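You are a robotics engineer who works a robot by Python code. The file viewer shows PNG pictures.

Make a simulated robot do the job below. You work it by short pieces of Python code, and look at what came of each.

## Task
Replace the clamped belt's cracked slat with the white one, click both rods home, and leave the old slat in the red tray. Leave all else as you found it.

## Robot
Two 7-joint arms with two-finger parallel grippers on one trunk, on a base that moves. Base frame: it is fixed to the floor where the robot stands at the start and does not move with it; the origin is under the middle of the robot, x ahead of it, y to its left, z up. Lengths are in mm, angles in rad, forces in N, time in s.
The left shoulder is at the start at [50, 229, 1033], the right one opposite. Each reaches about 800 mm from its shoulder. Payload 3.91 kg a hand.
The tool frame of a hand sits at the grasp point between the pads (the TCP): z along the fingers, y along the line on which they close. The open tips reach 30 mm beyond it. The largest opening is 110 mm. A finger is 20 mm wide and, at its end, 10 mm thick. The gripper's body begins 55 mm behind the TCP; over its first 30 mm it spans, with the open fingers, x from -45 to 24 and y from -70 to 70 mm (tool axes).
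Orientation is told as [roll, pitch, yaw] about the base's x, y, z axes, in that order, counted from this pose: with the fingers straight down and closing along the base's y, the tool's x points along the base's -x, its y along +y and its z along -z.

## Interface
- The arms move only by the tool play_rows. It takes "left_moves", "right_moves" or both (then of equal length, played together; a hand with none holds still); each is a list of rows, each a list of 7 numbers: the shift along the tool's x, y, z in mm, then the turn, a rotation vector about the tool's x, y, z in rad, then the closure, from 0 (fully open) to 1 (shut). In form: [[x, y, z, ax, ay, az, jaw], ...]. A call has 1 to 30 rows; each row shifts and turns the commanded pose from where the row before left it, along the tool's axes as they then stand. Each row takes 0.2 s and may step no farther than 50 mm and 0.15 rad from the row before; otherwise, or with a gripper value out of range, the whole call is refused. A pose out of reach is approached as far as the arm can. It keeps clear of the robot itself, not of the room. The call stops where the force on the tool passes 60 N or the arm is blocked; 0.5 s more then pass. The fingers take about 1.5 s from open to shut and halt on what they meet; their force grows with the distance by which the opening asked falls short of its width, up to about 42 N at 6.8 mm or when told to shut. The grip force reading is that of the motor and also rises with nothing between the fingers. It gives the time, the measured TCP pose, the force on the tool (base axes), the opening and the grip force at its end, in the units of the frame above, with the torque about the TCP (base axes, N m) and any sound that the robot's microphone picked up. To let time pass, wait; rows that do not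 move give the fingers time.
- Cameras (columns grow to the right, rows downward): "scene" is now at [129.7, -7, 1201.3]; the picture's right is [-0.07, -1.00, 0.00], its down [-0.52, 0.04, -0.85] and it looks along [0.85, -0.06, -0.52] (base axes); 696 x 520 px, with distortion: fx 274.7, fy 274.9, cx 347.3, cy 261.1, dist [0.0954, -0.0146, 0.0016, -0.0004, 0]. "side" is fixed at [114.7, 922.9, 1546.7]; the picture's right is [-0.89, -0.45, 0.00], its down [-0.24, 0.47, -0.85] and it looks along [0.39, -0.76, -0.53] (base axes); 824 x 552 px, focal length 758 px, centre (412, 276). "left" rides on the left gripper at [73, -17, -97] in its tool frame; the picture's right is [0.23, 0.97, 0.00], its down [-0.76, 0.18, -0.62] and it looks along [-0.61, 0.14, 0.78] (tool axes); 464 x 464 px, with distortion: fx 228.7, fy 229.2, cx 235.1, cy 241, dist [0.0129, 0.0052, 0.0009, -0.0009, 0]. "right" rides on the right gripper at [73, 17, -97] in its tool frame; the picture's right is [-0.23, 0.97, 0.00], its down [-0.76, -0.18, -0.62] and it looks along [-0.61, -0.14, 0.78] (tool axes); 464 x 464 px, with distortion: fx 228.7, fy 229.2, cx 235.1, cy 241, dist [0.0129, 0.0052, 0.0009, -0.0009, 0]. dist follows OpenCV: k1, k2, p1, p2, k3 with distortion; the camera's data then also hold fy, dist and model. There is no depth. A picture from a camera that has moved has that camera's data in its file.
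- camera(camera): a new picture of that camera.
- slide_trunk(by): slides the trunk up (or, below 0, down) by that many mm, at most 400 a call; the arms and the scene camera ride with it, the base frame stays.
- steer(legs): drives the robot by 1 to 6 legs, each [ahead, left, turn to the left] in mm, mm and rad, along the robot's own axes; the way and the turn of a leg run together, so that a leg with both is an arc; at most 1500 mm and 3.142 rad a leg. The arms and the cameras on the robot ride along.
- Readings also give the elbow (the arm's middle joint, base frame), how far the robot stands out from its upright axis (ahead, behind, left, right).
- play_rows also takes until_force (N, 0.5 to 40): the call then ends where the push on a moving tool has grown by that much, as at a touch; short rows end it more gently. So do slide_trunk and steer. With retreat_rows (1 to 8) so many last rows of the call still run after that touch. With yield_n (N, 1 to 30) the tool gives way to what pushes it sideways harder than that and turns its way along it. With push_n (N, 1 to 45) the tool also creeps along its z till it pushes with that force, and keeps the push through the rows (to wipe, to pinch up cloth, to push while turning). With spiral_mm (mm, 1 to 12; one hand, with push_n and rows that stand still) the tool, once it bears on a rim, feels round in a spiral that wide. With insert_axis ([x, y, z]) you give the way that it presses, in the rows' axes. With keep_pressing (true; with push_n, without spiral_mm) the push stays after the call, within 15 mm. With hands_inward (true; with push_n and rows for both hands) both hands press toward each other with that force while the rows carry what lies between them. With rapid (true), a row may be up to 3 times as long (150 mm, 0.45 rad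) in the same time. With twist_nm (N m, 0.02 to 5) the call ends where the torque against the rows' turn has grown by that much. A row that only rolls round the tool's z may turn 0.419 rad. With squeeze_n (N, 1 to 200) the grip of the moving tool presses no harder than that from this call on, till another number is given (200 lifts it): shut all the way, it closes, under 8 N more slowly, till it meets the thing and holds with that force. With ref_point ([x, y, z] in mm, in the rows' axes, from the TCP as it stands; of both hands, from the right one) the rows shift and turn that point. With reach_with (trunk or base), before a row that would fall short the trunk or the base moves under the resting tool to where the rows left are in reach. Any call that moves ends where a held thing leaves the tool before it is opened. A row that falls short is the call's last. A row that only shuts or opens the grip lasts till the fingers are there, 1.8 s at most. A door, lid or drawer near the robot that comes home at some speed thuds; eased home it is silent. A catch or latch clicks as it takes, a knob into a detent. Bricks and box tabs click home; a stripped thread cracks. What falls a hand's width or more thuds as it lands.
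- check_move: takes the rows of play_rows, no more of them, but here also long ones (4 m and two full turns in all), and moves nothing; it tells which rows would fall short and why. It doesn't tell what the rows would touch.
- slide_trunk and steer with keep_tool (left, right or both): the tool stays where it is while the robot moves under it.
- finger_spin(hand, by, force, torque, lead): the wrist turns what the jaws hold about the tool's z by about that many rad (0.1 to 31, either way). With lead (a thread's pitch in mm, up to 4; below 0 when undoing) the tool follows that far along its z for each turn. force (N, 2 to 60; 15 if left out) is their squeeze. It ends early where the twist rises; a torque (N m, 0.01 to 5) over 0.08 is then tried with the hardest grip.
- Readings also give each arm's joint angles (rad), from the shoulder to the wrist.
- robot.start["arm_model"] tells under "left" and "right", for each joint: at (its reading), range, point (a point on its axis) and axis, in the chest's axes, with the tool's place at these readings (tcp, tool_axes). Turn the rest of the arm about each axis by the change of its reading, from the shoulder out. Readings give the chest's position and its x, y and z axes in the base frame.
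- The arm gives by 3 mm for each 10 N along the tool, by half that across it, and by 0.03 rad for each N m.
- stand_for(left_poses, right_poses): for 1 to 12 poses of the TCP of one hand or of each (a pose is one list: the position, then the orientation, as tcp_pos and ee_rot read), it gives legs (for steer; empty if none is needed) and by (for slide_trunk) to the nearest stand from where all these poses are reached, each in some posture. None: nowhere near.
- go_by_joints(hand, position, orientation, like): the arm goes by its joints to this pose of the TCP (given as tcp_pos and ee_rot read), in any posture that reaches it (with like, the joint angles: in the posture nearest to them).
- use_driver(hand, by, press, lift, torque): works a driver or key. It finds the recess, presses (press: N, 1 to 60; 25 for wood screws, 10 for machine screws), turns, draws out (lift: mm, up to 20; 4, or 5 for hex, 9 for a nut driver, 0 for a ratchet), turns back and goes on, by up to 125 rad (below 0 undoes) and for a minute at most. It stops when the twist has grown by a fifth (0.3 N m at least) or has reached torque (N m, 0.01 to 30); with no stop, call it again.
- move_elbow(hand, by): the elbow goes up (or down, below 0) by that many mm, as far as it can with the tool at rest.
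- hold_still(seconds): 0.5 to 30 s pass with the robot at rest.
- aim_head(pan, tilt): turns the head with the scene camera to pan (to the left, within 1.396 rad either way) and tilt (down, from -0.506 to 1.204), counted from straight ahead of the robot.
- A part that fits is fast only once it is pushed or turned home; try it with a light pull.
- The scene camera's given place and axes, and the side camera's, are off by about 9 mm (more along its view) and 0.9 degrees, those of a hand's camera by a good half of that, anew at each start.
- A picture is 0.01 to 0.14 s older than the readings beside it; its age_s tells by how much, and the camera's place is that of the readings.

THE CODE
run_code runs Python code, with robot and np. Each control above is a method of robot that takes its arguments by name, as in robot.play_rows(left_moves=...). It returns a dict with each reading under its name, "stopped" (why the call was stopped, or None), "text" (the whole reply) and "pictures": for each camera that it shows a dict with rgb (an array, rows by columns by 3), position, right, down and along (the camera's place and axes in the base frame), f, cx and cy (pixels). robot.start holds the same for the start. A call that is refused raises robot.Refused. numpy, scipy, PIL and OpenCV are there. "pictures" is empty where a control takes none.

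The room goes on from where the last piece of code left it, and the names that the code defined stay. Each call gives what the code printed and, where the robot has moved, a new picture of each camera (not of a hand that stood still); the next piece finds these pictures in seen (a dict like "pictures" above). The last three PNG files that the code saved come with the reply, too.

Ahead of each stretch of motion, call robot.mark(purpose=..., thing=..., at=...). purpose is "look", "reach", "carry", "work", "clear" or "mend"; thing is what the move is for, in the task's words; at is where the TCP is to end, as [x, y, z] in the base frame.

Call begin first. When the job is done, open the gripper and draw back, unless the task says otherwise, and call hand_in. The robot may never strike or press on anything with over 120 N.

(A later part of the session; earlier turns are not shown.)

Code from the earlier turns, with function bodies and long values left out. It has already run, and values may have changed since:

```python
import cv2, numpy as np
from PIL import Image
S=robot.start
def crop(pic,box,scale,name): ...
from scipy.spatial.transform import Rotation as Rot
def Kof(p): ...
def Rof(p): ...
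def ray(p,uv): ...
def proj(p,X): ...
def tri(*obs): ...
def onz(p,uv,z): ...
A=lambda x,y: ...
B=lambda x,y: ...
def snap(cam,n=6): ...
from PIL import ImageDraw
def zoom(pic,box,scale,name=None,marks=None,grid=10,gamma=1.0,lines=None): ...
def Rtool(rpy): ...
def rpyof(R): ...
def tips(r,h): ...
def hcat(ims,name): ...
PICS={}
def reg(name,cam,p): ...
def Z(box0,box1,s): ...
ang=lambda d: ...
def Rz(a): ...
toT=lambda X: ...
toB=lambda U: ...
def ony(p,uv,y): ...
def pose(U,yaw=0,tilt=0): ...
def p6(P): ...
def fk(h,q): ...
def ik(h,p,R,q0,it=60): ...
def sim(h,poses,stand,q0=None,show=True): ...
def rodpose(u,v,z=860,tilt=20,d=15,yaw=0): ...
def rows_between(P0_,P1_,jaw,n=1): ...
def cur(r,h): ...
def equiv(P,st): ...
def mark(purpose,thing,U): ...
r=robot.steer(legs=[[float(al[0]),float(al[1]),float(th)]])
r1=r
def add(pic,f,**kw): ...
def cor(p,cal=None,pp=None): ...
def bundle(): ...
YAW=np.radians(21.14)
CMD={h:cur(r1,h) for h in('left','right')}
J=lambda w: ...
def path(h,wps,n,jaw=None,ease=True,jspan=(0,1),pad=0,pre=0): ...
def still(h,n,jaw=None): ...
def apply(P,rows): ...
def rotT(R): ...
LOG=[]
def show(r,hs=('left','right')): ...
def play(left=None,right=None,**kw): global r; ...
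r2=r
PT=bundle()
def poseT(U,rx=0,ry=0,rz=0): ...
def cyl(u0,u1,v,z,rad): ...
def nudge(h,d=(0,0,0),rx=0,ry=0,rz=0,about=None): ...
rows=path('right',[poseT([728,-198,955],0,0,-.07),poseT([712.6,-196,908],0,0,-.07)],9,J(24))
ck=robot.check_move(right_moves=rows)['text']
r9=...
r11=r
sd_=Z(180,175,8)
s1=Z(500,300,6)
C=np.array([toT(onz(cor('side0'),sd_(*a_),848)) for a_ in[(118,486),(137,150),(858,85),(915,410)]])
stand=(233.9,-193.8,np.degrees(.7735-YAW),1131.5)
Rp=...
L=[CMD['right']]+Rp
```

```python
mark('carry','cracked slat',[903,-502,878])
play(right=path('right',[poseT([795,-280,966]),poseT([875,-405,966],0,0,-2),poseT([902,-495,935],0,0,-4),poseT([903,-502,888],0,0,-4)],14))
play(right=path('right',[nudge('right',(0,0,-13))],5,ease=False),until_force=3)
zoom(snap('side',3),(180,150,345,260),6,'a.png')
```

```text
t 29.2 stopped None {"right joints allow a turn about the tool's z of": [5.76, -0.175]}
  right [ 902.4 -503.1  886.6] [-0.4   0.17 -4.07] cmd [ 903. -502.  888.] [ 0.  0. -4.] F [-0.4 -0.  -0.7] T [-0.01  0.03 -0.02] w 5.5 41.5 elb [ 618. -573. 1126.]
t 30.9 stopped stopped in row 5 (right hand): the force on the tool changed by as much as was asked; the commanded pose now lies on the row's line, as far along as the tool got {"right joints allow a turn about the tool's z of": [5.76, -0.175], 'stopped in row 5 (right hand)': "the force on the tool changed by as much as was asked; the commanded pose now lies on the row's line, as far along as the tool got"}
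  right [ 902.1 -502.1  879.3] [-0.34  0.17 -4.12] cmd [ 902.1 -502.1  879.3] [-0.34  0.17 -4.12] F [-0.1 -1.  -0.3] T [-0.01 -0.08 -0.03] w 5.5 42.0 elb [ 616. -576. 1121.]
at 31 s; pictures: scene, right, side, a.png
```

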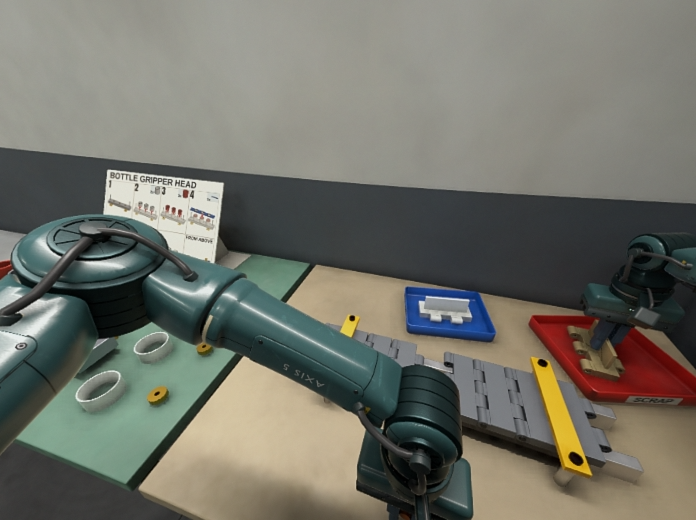

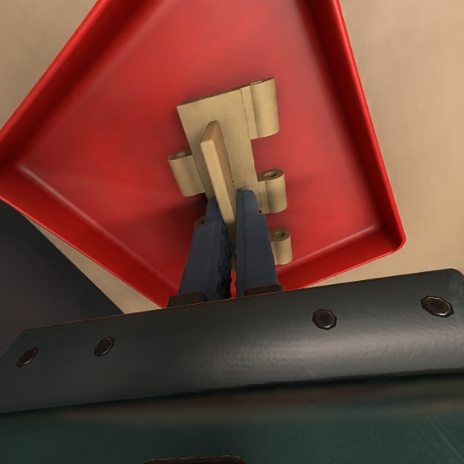

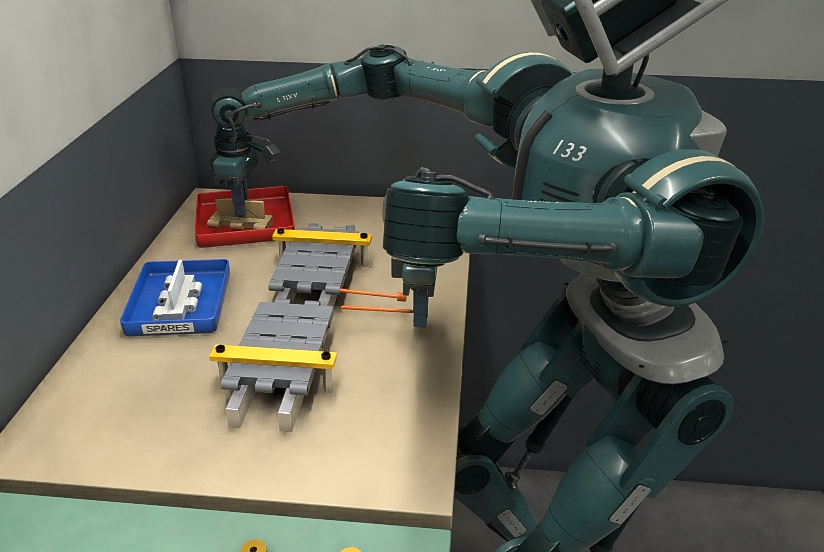

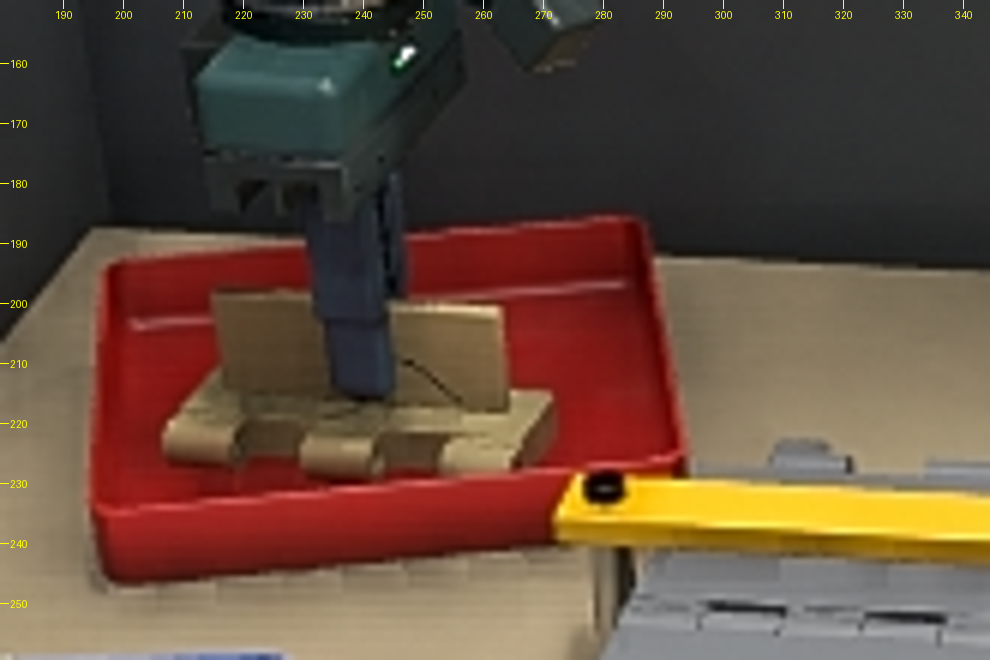

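```python
mark('clear','cracked slat',[903,-500,925])
play(right=still('right',1,J(24)))
mark('reach','white slat',[931,-212,879])
rows=path('right',[poseT([903,-500,925],0,0,-5),poseT([920,-360,950],0,0,-42),poseT([930,-224,938],0,0,-78),poseT([931,-212,914],0,0,-80)],15)
ck=robot.check_move(right_moves=rows)['text'];print(ck,np.linalg.norm(np.array(rows)[:,3:6],axis=1).max())
if np.linalg.norm(np.array(rows)[:,3:6],axis=1).max()>.149:
    rows=path('right',[poseT([903,-500,925],0,0,-5),poseT([920,-360,950],0,0,-42),poseT([930,-224,938],0,0,-78),poseT([931,-212,914],0,0,-80)],18)
if 'every row' in ck:
    play(right=rows)
    r12=r
    for c_ in ['right','side','scene']: reg(c_+'12',c_,snap(c_,5))
    zoom(PICS['right12'],(130,40,330,310),4,'a.png',marks=proj(cor('right12'),[PT[k] for k in('wfinL','wfinR','wc1','wc2')]),grid=20,gamma=1.5)
```

```text
t 31.4 stopped None {'left_mean force': [0.12, 0.08, 0.04], 'right_mean force': [-0.08, 0.13, 0.02], "right joints allow a turn about the tool's z of": [5.76, -0.175]}
  right [ 902.  -502.2  879.3] [-0.34  0.17 -4.12] cmd [ 902.1 -502.1  879.3] [-0.34  0.17 -4.12] F [ 1.  -0.4  0.5] T [ 0.02 -0.01  0.  ] w 24.3 0.0 elb [ 616. -576. 1121.]
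every row is in reach 0.1830262182745631
Traceback (most recent call last):
  File "code28", line 10, in <module>
    play(right=rows)
    ~~~~^^^^^^^^^^^^
  File "code13", line 39, in play
    r=robot.play_rows(**a,**kw)
Refused: row 8 steps farther than a row can; nothing moved
at 31 s; pictures: scene, right, side
```

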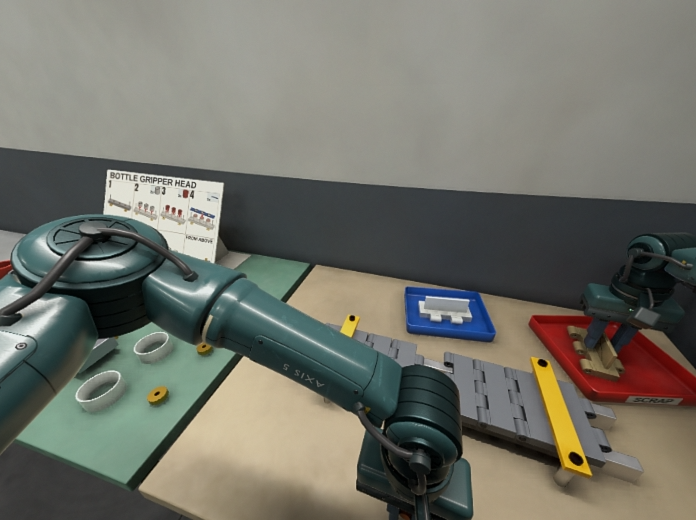

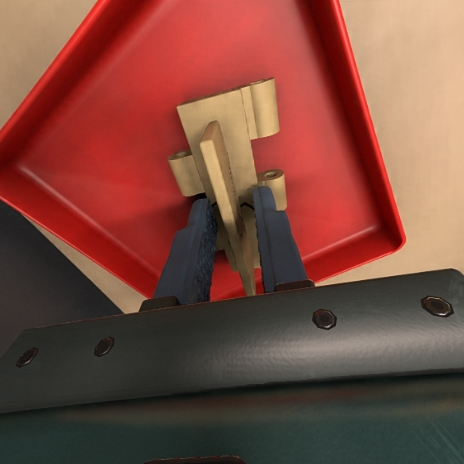

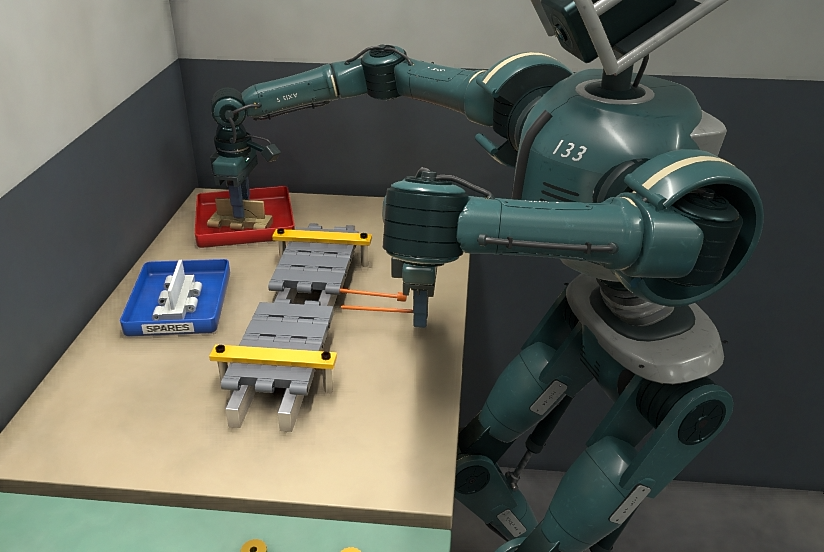

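```python
def apath(h,wps,n,**kw):
    while True:
        rows=path(h,wps,n,**kw);a_=np.array(rows)
        if np.linalg.norm(a_[:,3:6],axis=1).max()<.148 and np.linalg.norm(a_[:,:3],axis=1).max()<49: return rows
        n+=1
mark('reach','white slat',[931,-212,879])
rows=apath('right',[poseT([903,-500,925],0,0,-5),poseT([920,-360,950],0,0,-42),poseT([930,-224,938],0,0,-78),poseT([931,-212,914],0,0,-80)],15)
play(right=rows)
r12=r
for c_ in ['right','side','scene']: reg(c_+'12',c_,snap(c_,5))
zoom(PICS['right12'],(130,40,330,310),4,'a.png',marks=proj(cor('right12'),[PT[k] for k in('wfinL','wfinR','wc1','wc2')]),grid=20,gamma=1.5)
```

```text
t 35.7 stopped None {"right joints allow a turn about the tool's z of": [4.014, -1.92]}
  right [ 929.2 -211.6  912.9] [  0.17   0.06 -79.7 ] cmd [ 931. -212.  914.] [  0.   0. -80.] F [-0.3 -1.  -0.7] T [ 0.01  0.01 -0.03] w 24.3 0.1 elb [ 679. -380. 1130.]
at 36 s; pictures: scene, right, side, a.png
```

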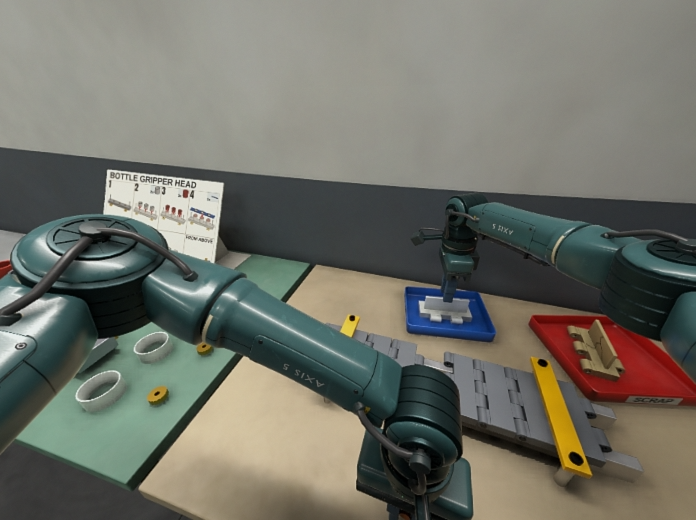

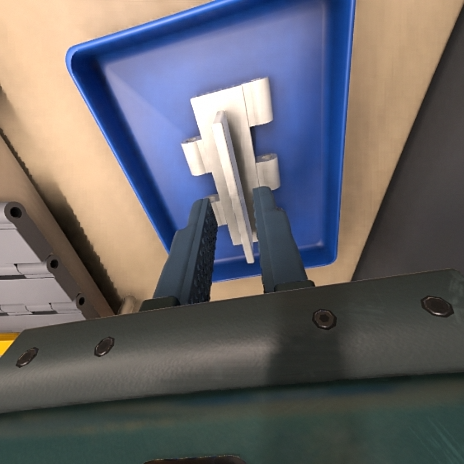

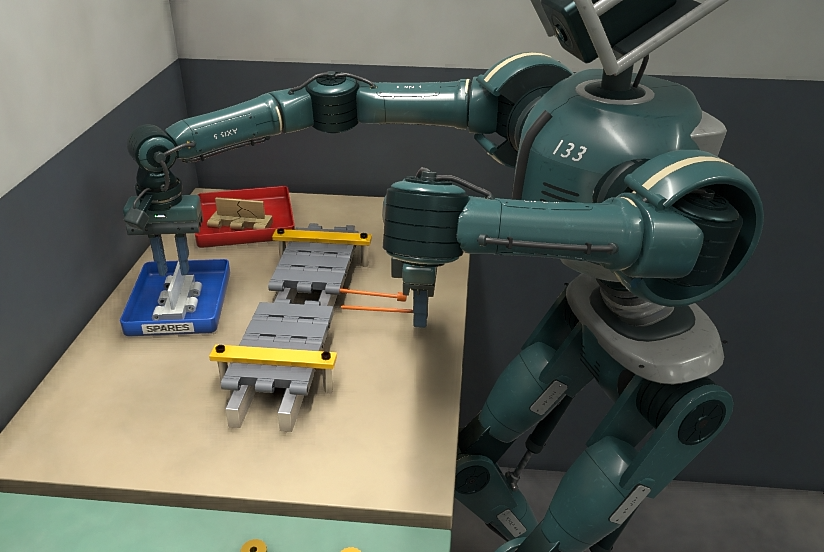

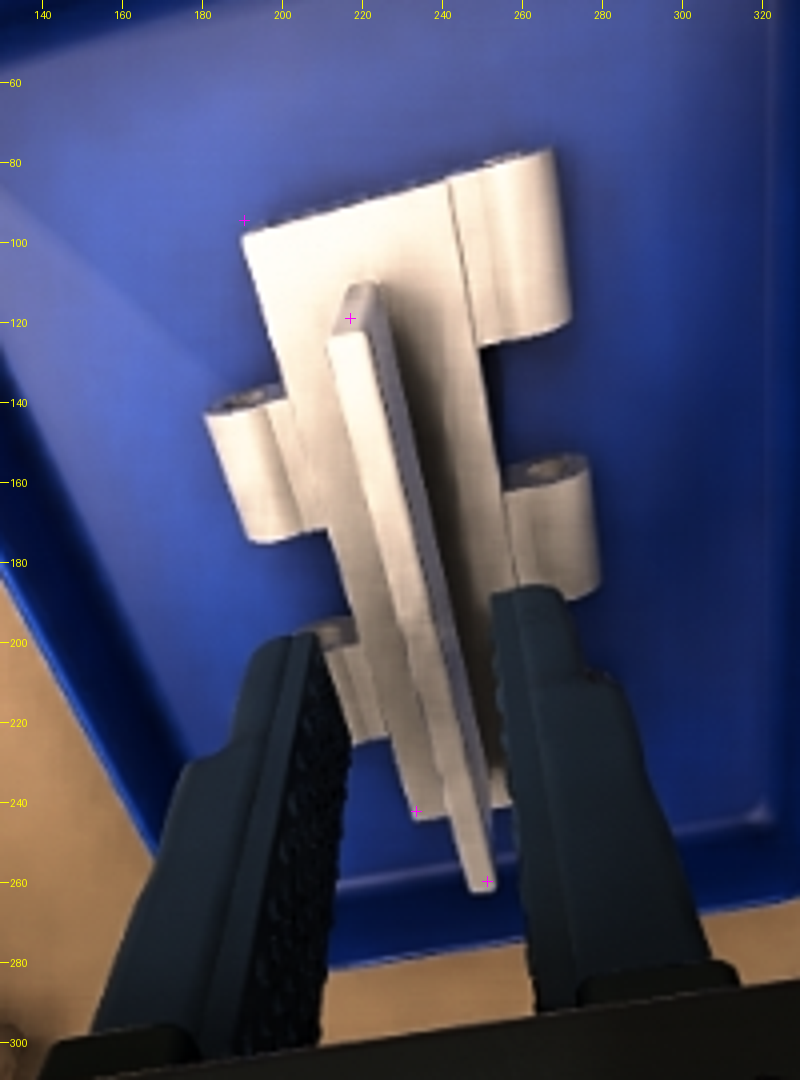

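```python
rel=[];rots=[]
for k,rr_ in[('right0',S),('right1',r1),('right2',r2),('right9',r9),('right11',r11),('right12',r12)]:
    p,R=cur(rr_,'right');q=PICS[k];rel.append(R.T@(q['position']-p));rots.append(R.T@Rof(q))
print(np.array(rel))
TC=dict(PICS['right0']);TC['position']=np.array([73.2,17.3,-96.8]);TC['right'],TC['down'],TC['along']=Rot.from_matrix(rots).mean().as_matrix().T;TC=cor(TC)
zo=Z(100,0,4);zw=Z(130,40,4)
print('old',[onz(TC,zo(*a_),z).round(1) for a_,z in[((305,426),38.7),((562,354),38.7),((428,563),1.7),((604,558),38.7)]])
print('white',[onz(TC,zw(*a_),z).round(1) for a_,z in[((241,237),73),((449,179),73),((347,334),36),((479,347),73),((483,891),36),((415,821),73)]])
```

```text
[[ 74.486  17.978 -96.193]
 [ 72.753  16.675 -98.49 ]
 [ 72.914  19.212 -95.659]
 [ 72.571  16.093 -96.544]
 [ 71.807  16.978 -96.945]
 [ 72.291  17.948 -98.374]]
old [array([ 56.1, -16.9,  38.7]), array([56.3, 15.4, 38.7]), array([46.1, -0.5,  1.7]), array([33.1, 16.1, 38.7])]
white [array([ 54.9, -15.8,  73. ]), array([55. , 16.7, 73. ]), array([45. ,  0.7, 36. ]), array([32. , 16.8, 73. ]), array([-53.1,  -0.2,  36. ]), array([-62.8, -16.1,  73. ])]
at 36 s; pictures: none, as the robot has not moved
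```

```python
mark('reach','white slat',[930.2,-212.4,879.3])
play(right=path('right',[nudge('right',(1.0,-.8,-33.6),-.15,0,-.3)],4,J(16))+still('right',1,1.0))
r13=r
reg('right13','right',snap('right',5))
hcat([zoom(PICS[k],(130,40,330,290),4,gamma=g,grid=20) for k,g in(('right11',1),('right13',1.5))],'a.png')
```

```text
t 37.2 stopped None {"right joints allow a turn about the tool's z of": [4.014, -1.745]}
  right [ 932.9 -214.2  881. ] [ -0.     0.29 -80.21] cmd [ 932.  -212.8  880.4] [ -0.03  -0.15 -80.3 ] F [ 0.2  0.7 -0.3] T [ 0.05 -0.01 -0.01] w 5.3 41.8 elb [ 681. -374. 1112.]
at 37 s; pictures: scene, right, side, a.png
```

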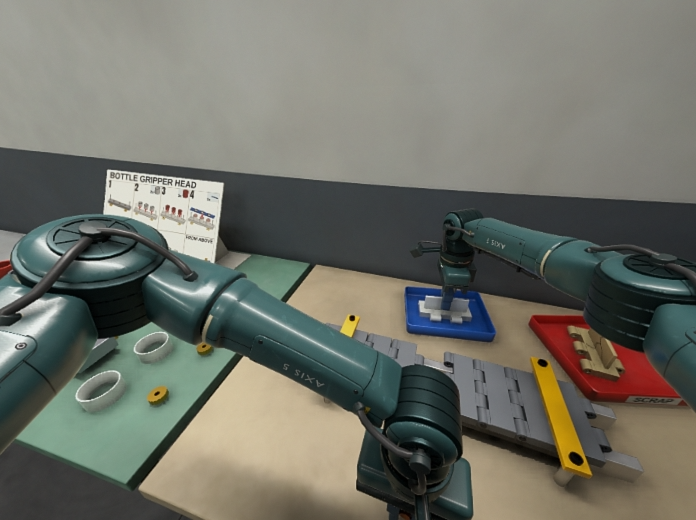

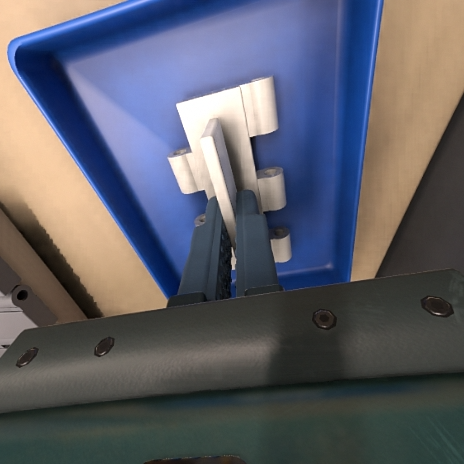

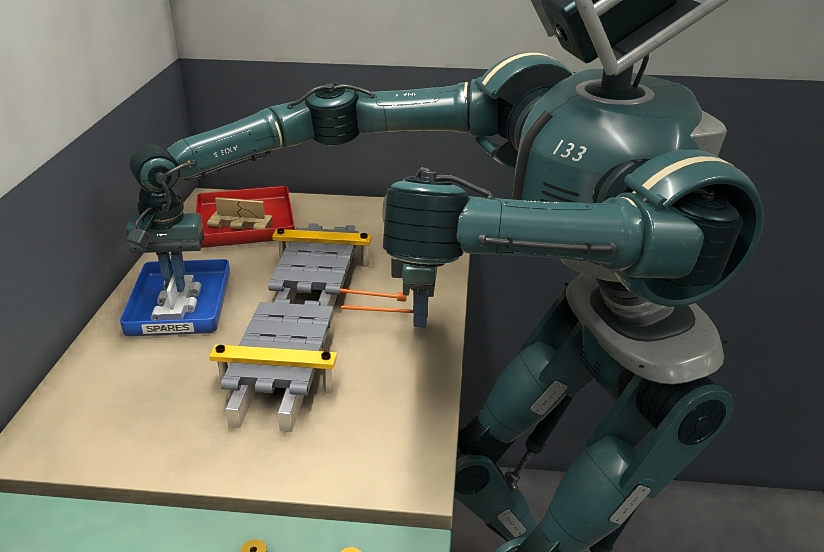

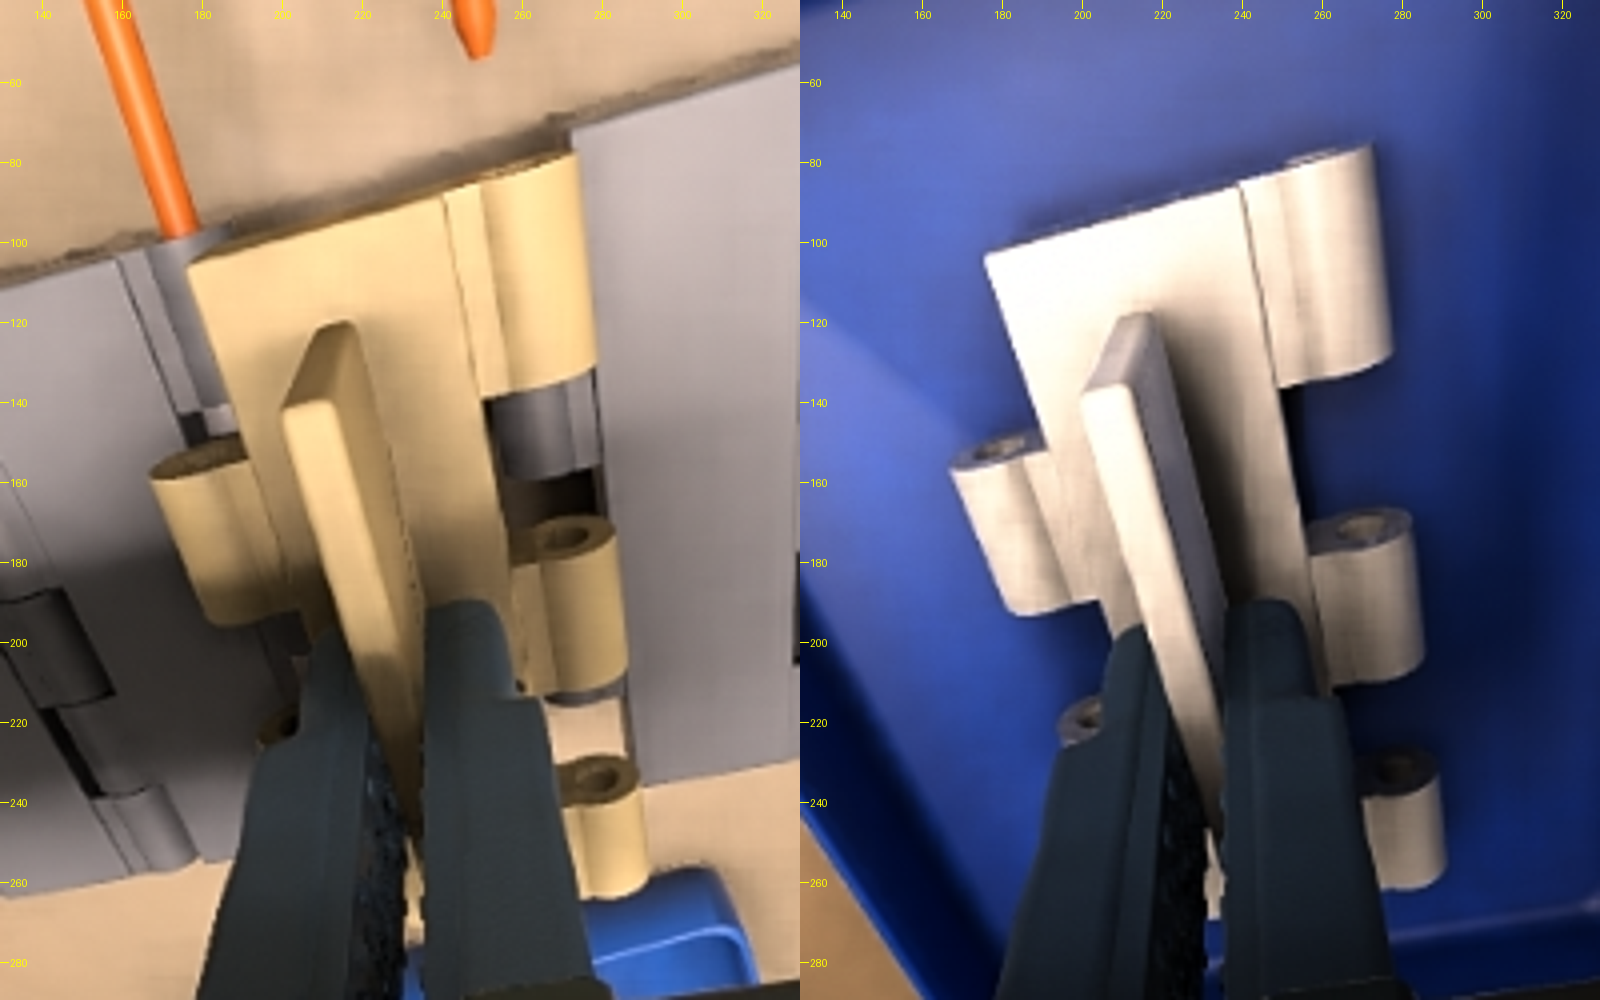

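```python
mark('carry','white slat',[710.3,-194.8,908.7])
rows=apath('right',[poseT([928,-212,925],0,0,-80),poseT([830,-203,960],0,0,-42),poseT([722,-195.5,952],0,0,-2),poseT([711.6,-195,930],0,0,-.2)],16)
ck=robot.check_move(right_moves=rows)['text'];print(ck,len(rows))
if 'every row' in ck:
    play(right=rows)
    r14=r
    for c_ in ['right','side']: reg(c_+'14',c_,snap(c_,6))
    hcat([zoom(PICS[k],(100,0,330,310),4,gamma=g,grid=20) for k,g in(('right11',.8),('right14',.9))],'a.png')
    zoom(PICS['side14'],(240,240,430,330),8,'b.png',gamma=.9)
```

```text
every row is in reach 21
t 41.9 stopped None {"right joints allow a turn about the tool's z of": [4.538, -1.222]}
  right [ 710.9 -196.3  928.7] [ 0.17 -0.11 -0.46] cmd [ 711.6 -195.   930. ] [-0.   0.  -0.2] F [-0.1 -0.4 -0.6] T [-0.02  0.01  0.01] w 5.3 42.0 elb [ 664. -492. 1144.]
at 42 s; pictures: scene, right, side, a.png, b.png
```

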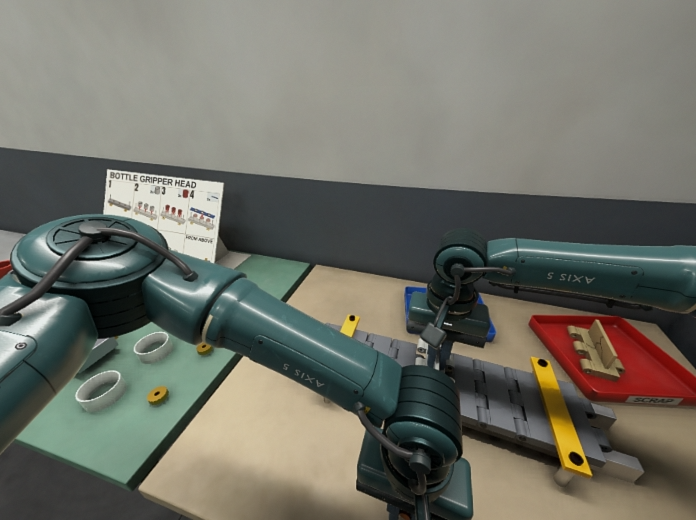

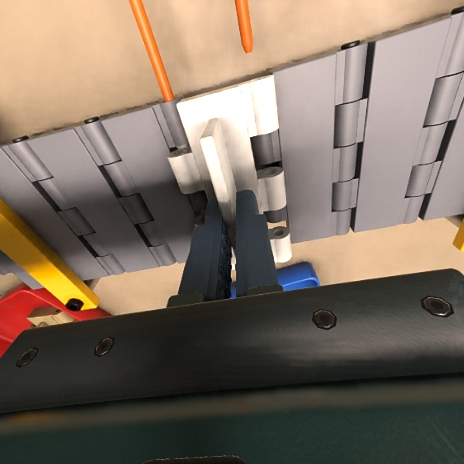

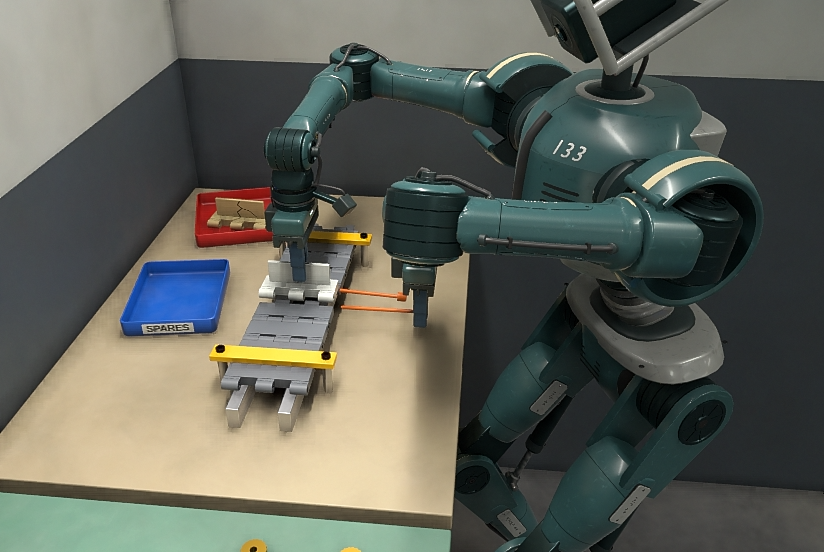

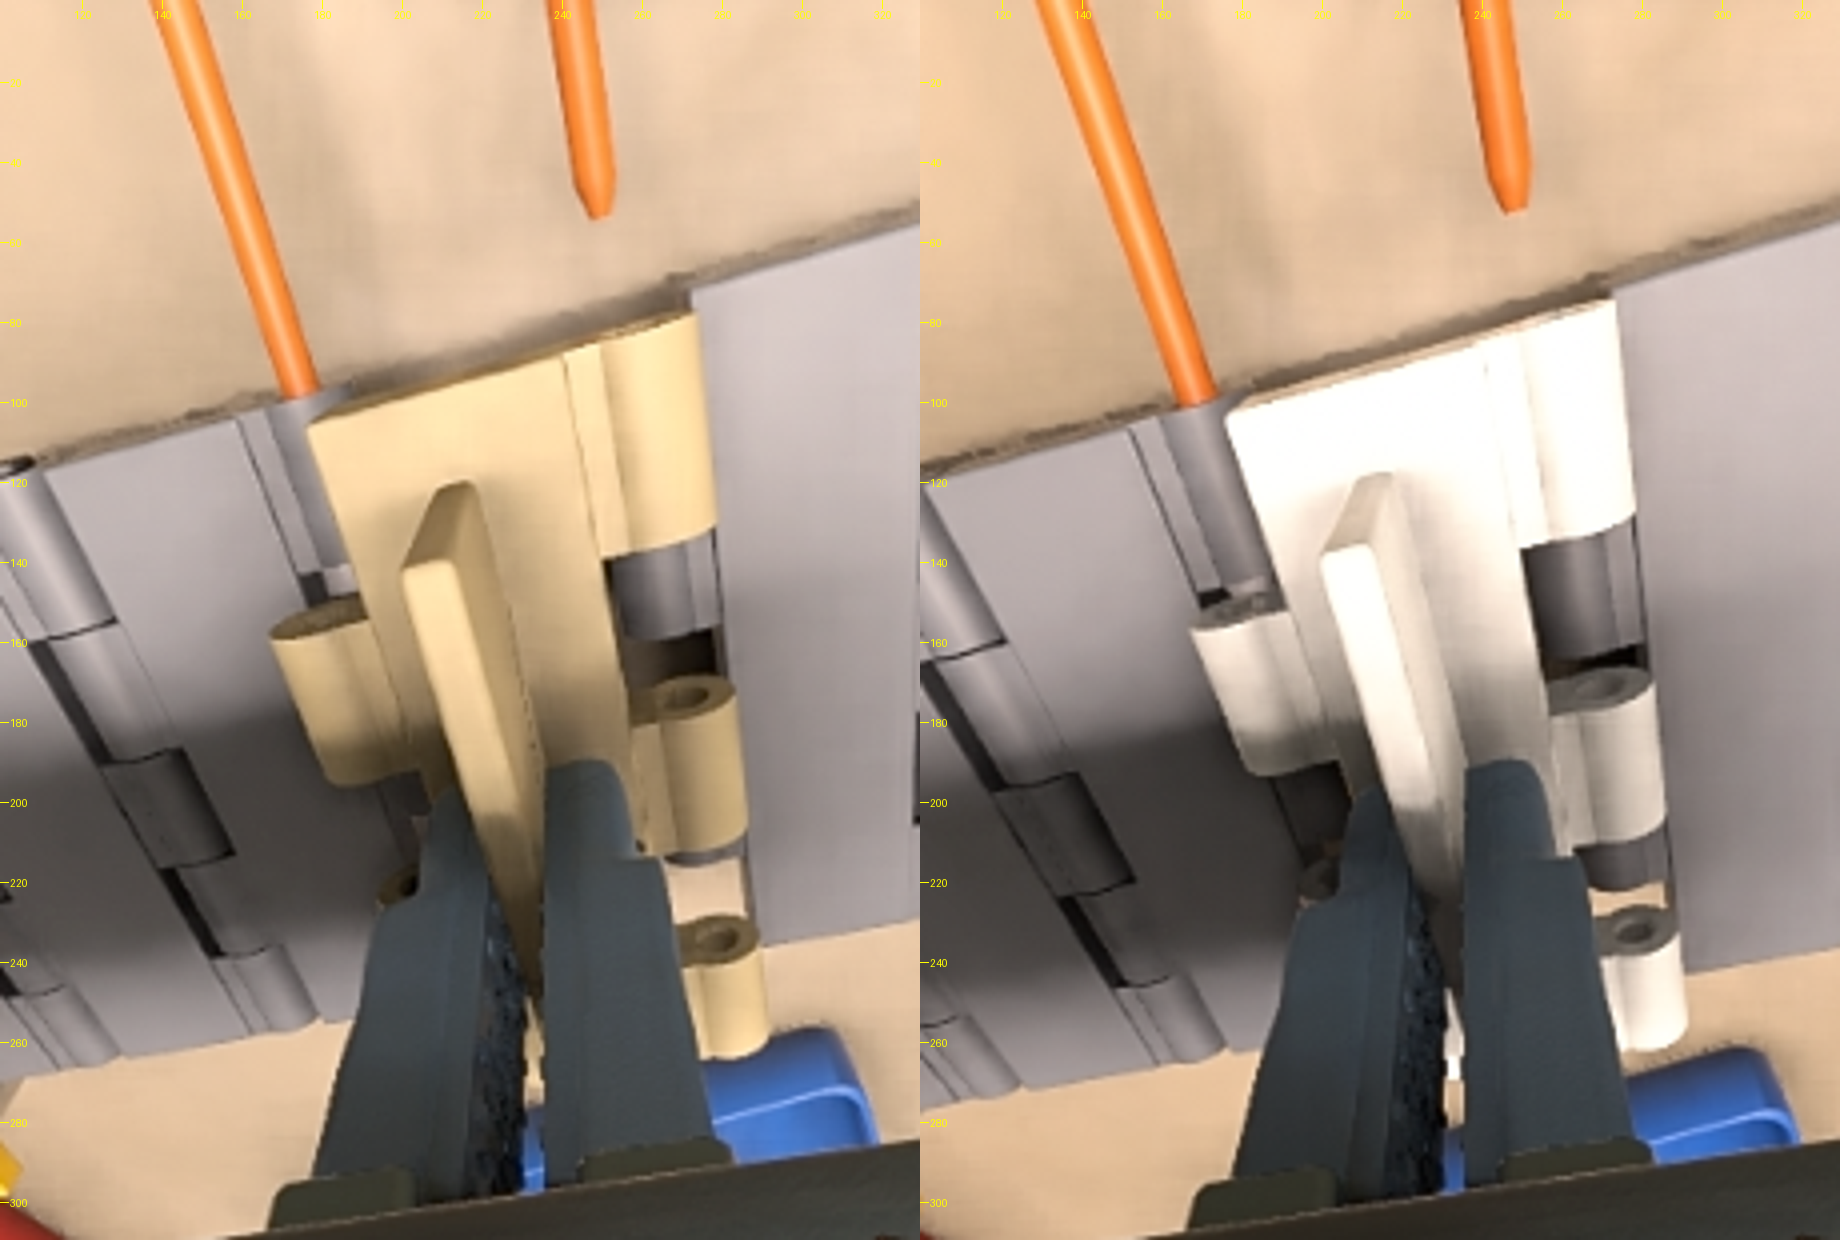

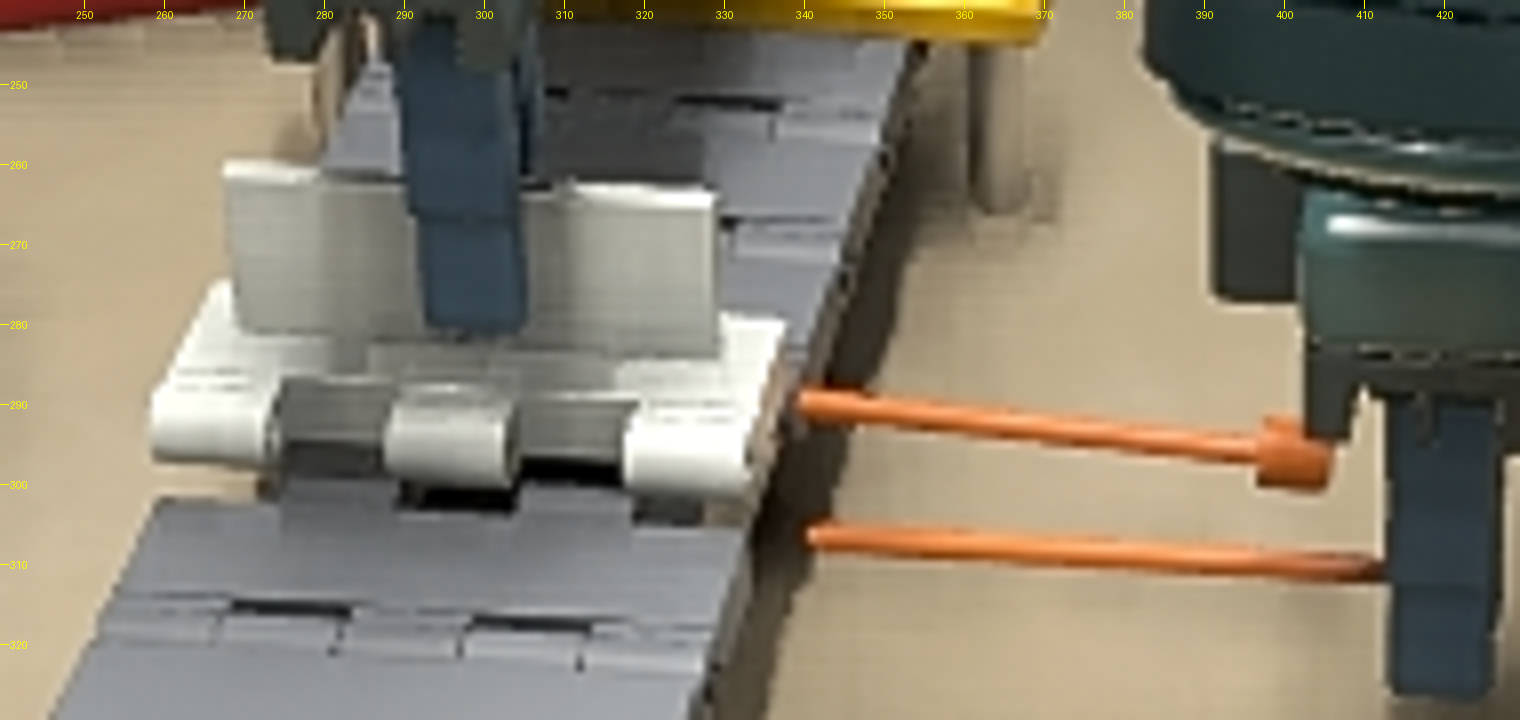

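```python
def rect(p,z,u0=630,u1=785,v0=-300,v1=-90,s=6):
    vv,uu=np.meshgrid(v0+np.arange(int((v1-v0)*s))/s,u0+np.arange(int((u1-u0)*s))/s)
    X=toB(np.c_[uu.ravel(),vv.ravel(),np.full(uu.size,z)])
    c=(X-p['position'])@Rof(p);x=c[:,0]/c[:,2];y=c[:,1]/c[:,2];k=p.get('dist',np.zeros(5));r2_=x*x+y*y;g=1+k[0]*r2_+k[1]*r2_**2
    xd=x*g+2*k[2]*x*y+k[3]*(r2_+2*x*x);yd=y*g+k[2]*(r2_+2*y*y)+2*k[3]*x*y
    return cv2.remap(p['rgb'],(p['f']*xd+p['cx']).reshape(uu.shape).astype('f4'),(p.get('fy',p['f'])*yd+p['cy']).reshape(uu.shape).astype('f4'),cv2.INTER_CUBIC)
def rshow(a,name=None,u0=630,v0=-300,s=6,us=(),vs=()):
    im=Image.fromarray(a);d=ImageDraw.Draw(im)
    for u in range(u0,u0+a.shape[0]//s,10): d.line([(0,(u-u0)*s),(8,(u-u0)*s)],fill='red');d.text((10,(u-u0)*s-5),str(u),fill='red')
    for v in range(v0,v0+a.shape[1]//s,10): d.line([((v-v0)*s,0),((v-v0)*s,8)],fill='red');d.text(((v-v0)*s-10,10),str(v),fill='red')
    for u in us: d.line([(0,(u-u0)*s),(a.shape[1],(u-u0)*s)],fill=(0,255,0))
    for v in vs: d.line([((v-v0)*s,0),((v-v0)*s,a.shape[0])],fill=(0,255,0))
    if name: im.save(name)
    return im
def hp(a):
    g=np.log(cv2.cvtColor(a,cv2.COLOR_RGB2GRAY).astype('f4')+20);return cv2.GaussianBlur(g,(0,0),3)-cv2.GaussianBlur(g,(0,0),14)
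def align(a,b,boxes,u0=630,v0=-300,s=6):
    out=[];A_=hp(a);B_=hp(b)
    for (ua,ub,va,vb) in boxes:
        y0,y1,x0,x1=[int(t) for t in((ua-u0)*s,(ub-u0)*s,(va-v0)*s,(vb-v0)*s)];m=24
        c=cv2.matchTemplate(B_[y0-m:y1+m,x0-m:x1+m],A_[y0:y1,x0:x1],cv2.TM_CCOEFF_NORMED);iy,ix=np.unravel_index(c.argmax(),c.shape)
        out.append([(ua+ub)/2,(va+vb)/2,(iy-m)/s,(ix-m)/s,c.max()])
    return np.array(out)
A10=rect(cor('right10'),869.3);A14=rect(cor('right14'),869.3);W14=rect(cor('right14'),889.3)
BX=[(665,712,-135,-105),(715,760,-135,-105),(665,712,-288,-258),(715,760,-288,-258),(646,672,-240,-222),(646,672,-135,-105)]
print(align(A10,A14,BX))
print(align(A10,W14,[(648,672,-216,-200),(648,682,-186,-164),(672,705,-232,-208),(695,730,-182,-162)]))
rshow(A10,'a.png');rshow(A14,'b.png');rshow(W14,'c.png')
print(toT(cor('right10')['position']),toT(cor('right14')['position']))
```

```text
[[ 688.5   -120.       0.5     -0.833    0.986]
 [ 737.5   -120.       0.667   -0.667    0.98 ]
 [ 688.5   -273.       0.333   -1.5      0.963]
 [ 737.5   -273.       0.833   -1.667    0.957]
 [ 659.    -231.       0.833   -1.333    0.929]
 [ 659.    -120.       0.5     -0.667    0.98 ]]
[[ 660.    -208.       0.667    0.167    0.908]
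 [ 665.    -175.       1.      -0.167    0.718]
 [ 688.5   -220.       1.       0.       0.707]
 [ 712.5   -172.       1.333   -0.333    0.685]]
[ 642.77  -180.399  998.877] [ 644.359 -180.798 1019.304]
at 42 s; pictures: a.png, b.png, c.png
```

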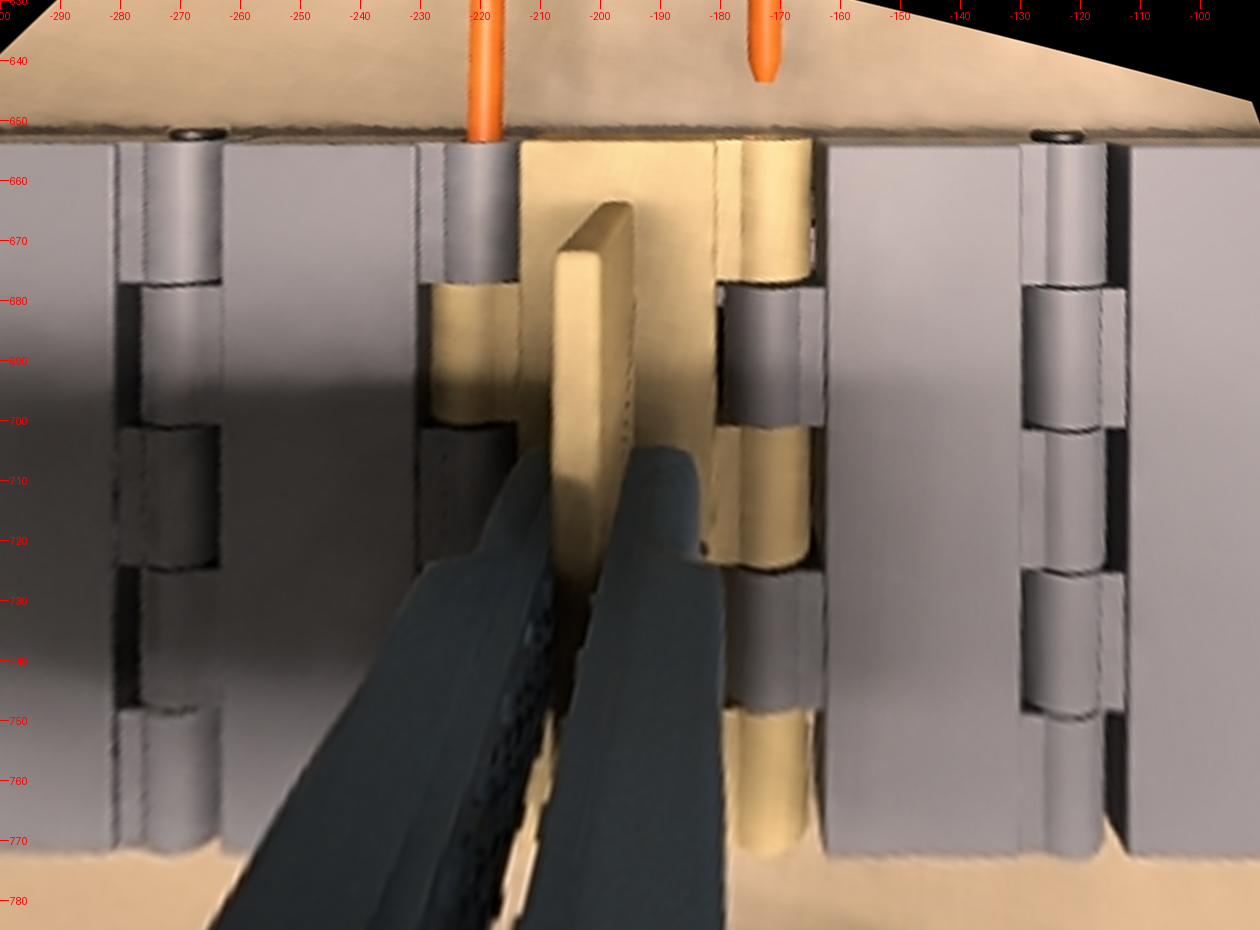

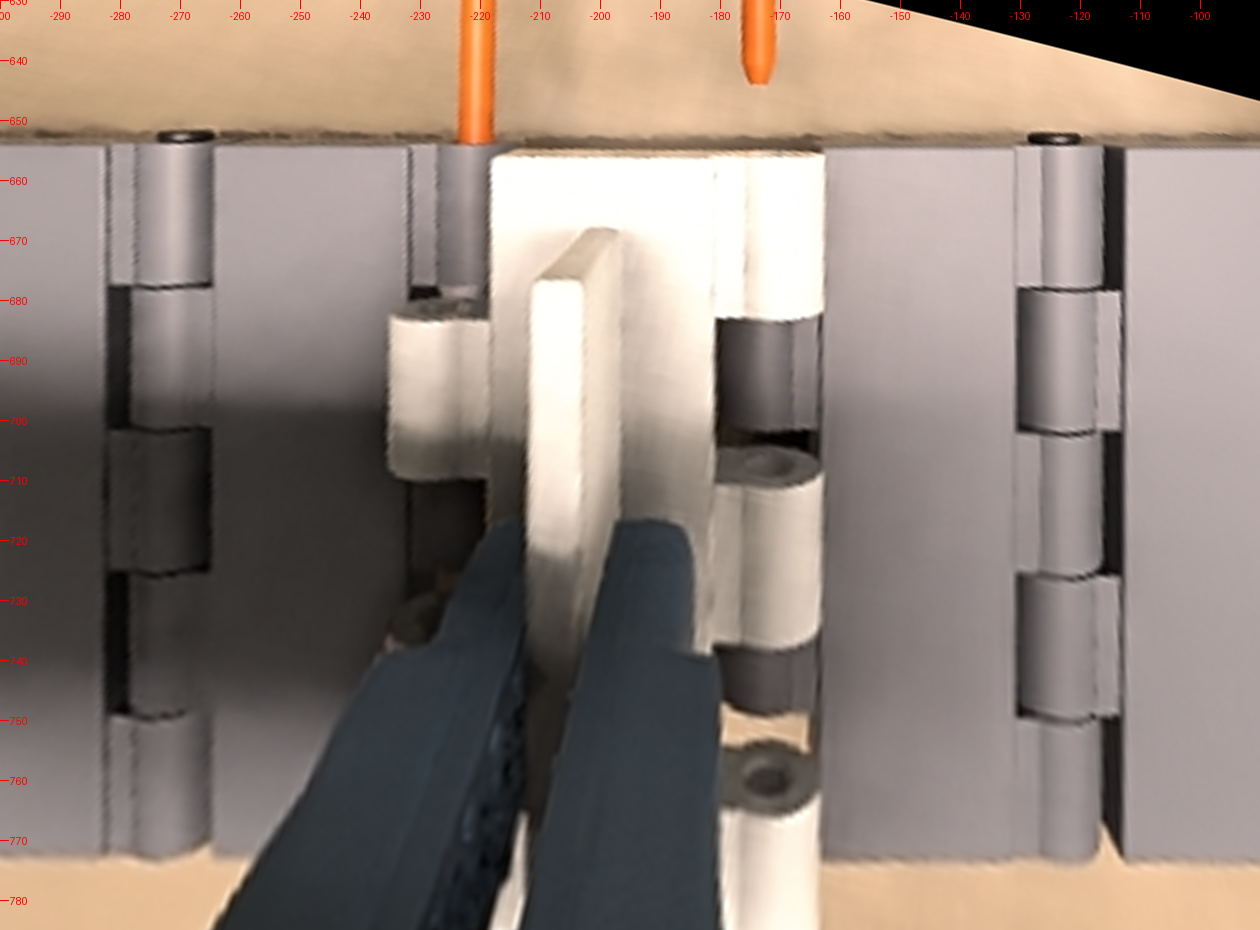

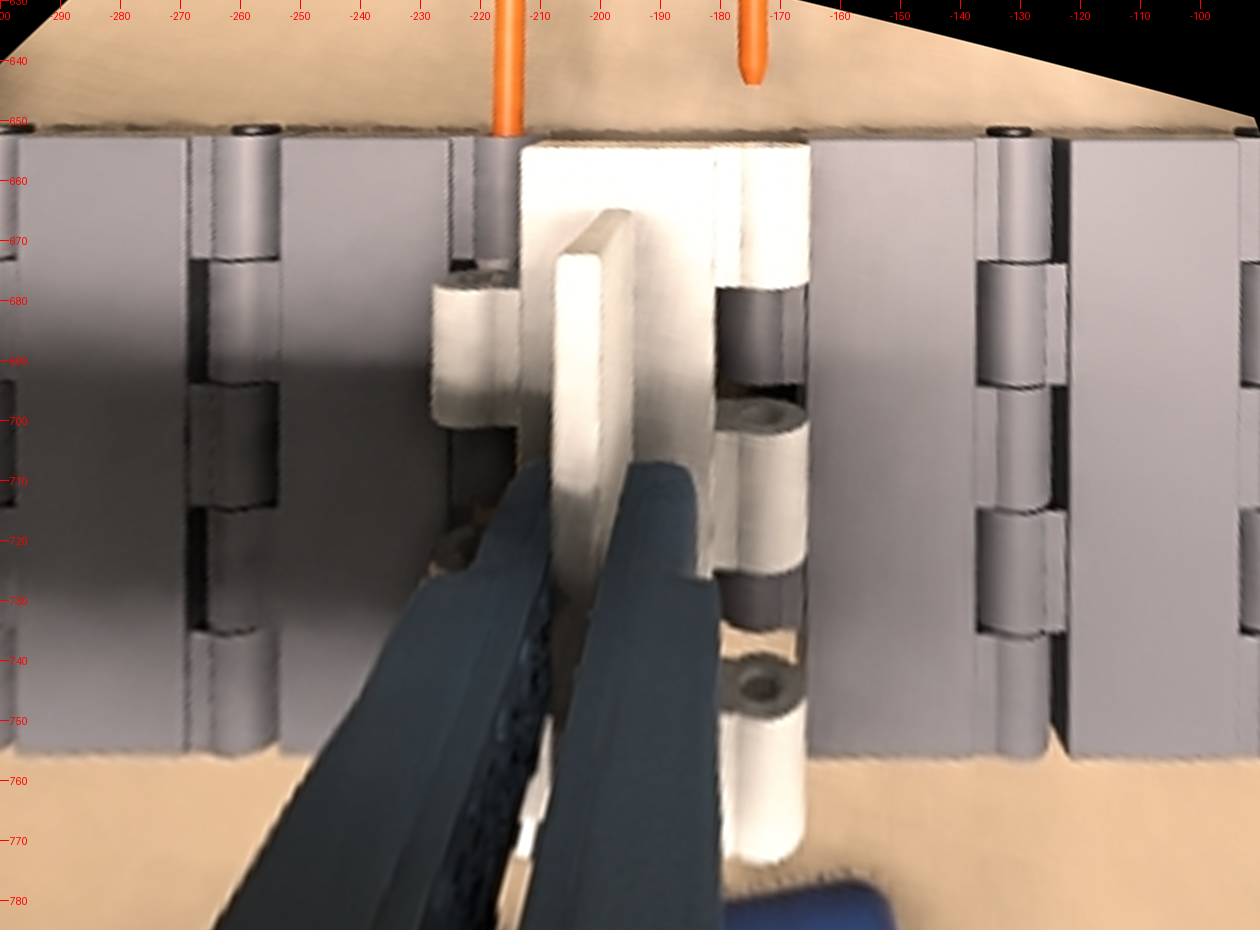

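```python
mark('carry','white slat',[710.9,-196.3,908.7])
play(right=path('right',[nudge('right',(0.1,0,-23),0,0,.15)],8,ease=False),until_force=5)
r15=r
for c_ in ['right','side']: reg(c_+'15',c_,snap(c_,6))
A15=rect(cor('right15'),869.3);print(align(A10,A15,BX));rshow(A15,'a.png')
zoom(PICS['side15'],(240,250,430,330),8,'b.png',gamma=.9)
```

```text
t 44.2 stopped stopped in row 8 (right hand): the force on the tool changed by as much as was asked; the commanded pose now lies on the row's line, as far along as the tool got {"right joints allow a turn about the tool's z of": [4.538, -1.222], 'stopped in row 8 (right hand)': "the force on the tool changed by as much as was asked; the commanded pose now lies on the row's line, as far along as the tool got"}
  right [ 711.7 -196.   909.2] [ 0.06 -0.06  0.17] cmd [ 711.7 -196.   909.2] [ 0.06 -0.06  0.17] F [-0.4 -0.   0.9] T [-0.03  0.03 -0.01] w 5.3 42.4 elb [ 663. -491. 1135.]
[[ 688.5   -120.      -0.333   -1.333    0.995]
 [ 737.5   -120.      -0.333   -1.333    0.988]
 [ 688.5   -273.      -0.333   -1.667    0.976]
 [ 737.5   -273.       0.      -1.667    0.956]
 [ 659.    -231.      -0.167   -1.5      0.973]
 [ 659.    -120.      -0.333   -1.333    0.993]]
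at 44 s; pictures: scene, right, side, a.png, b.png
```

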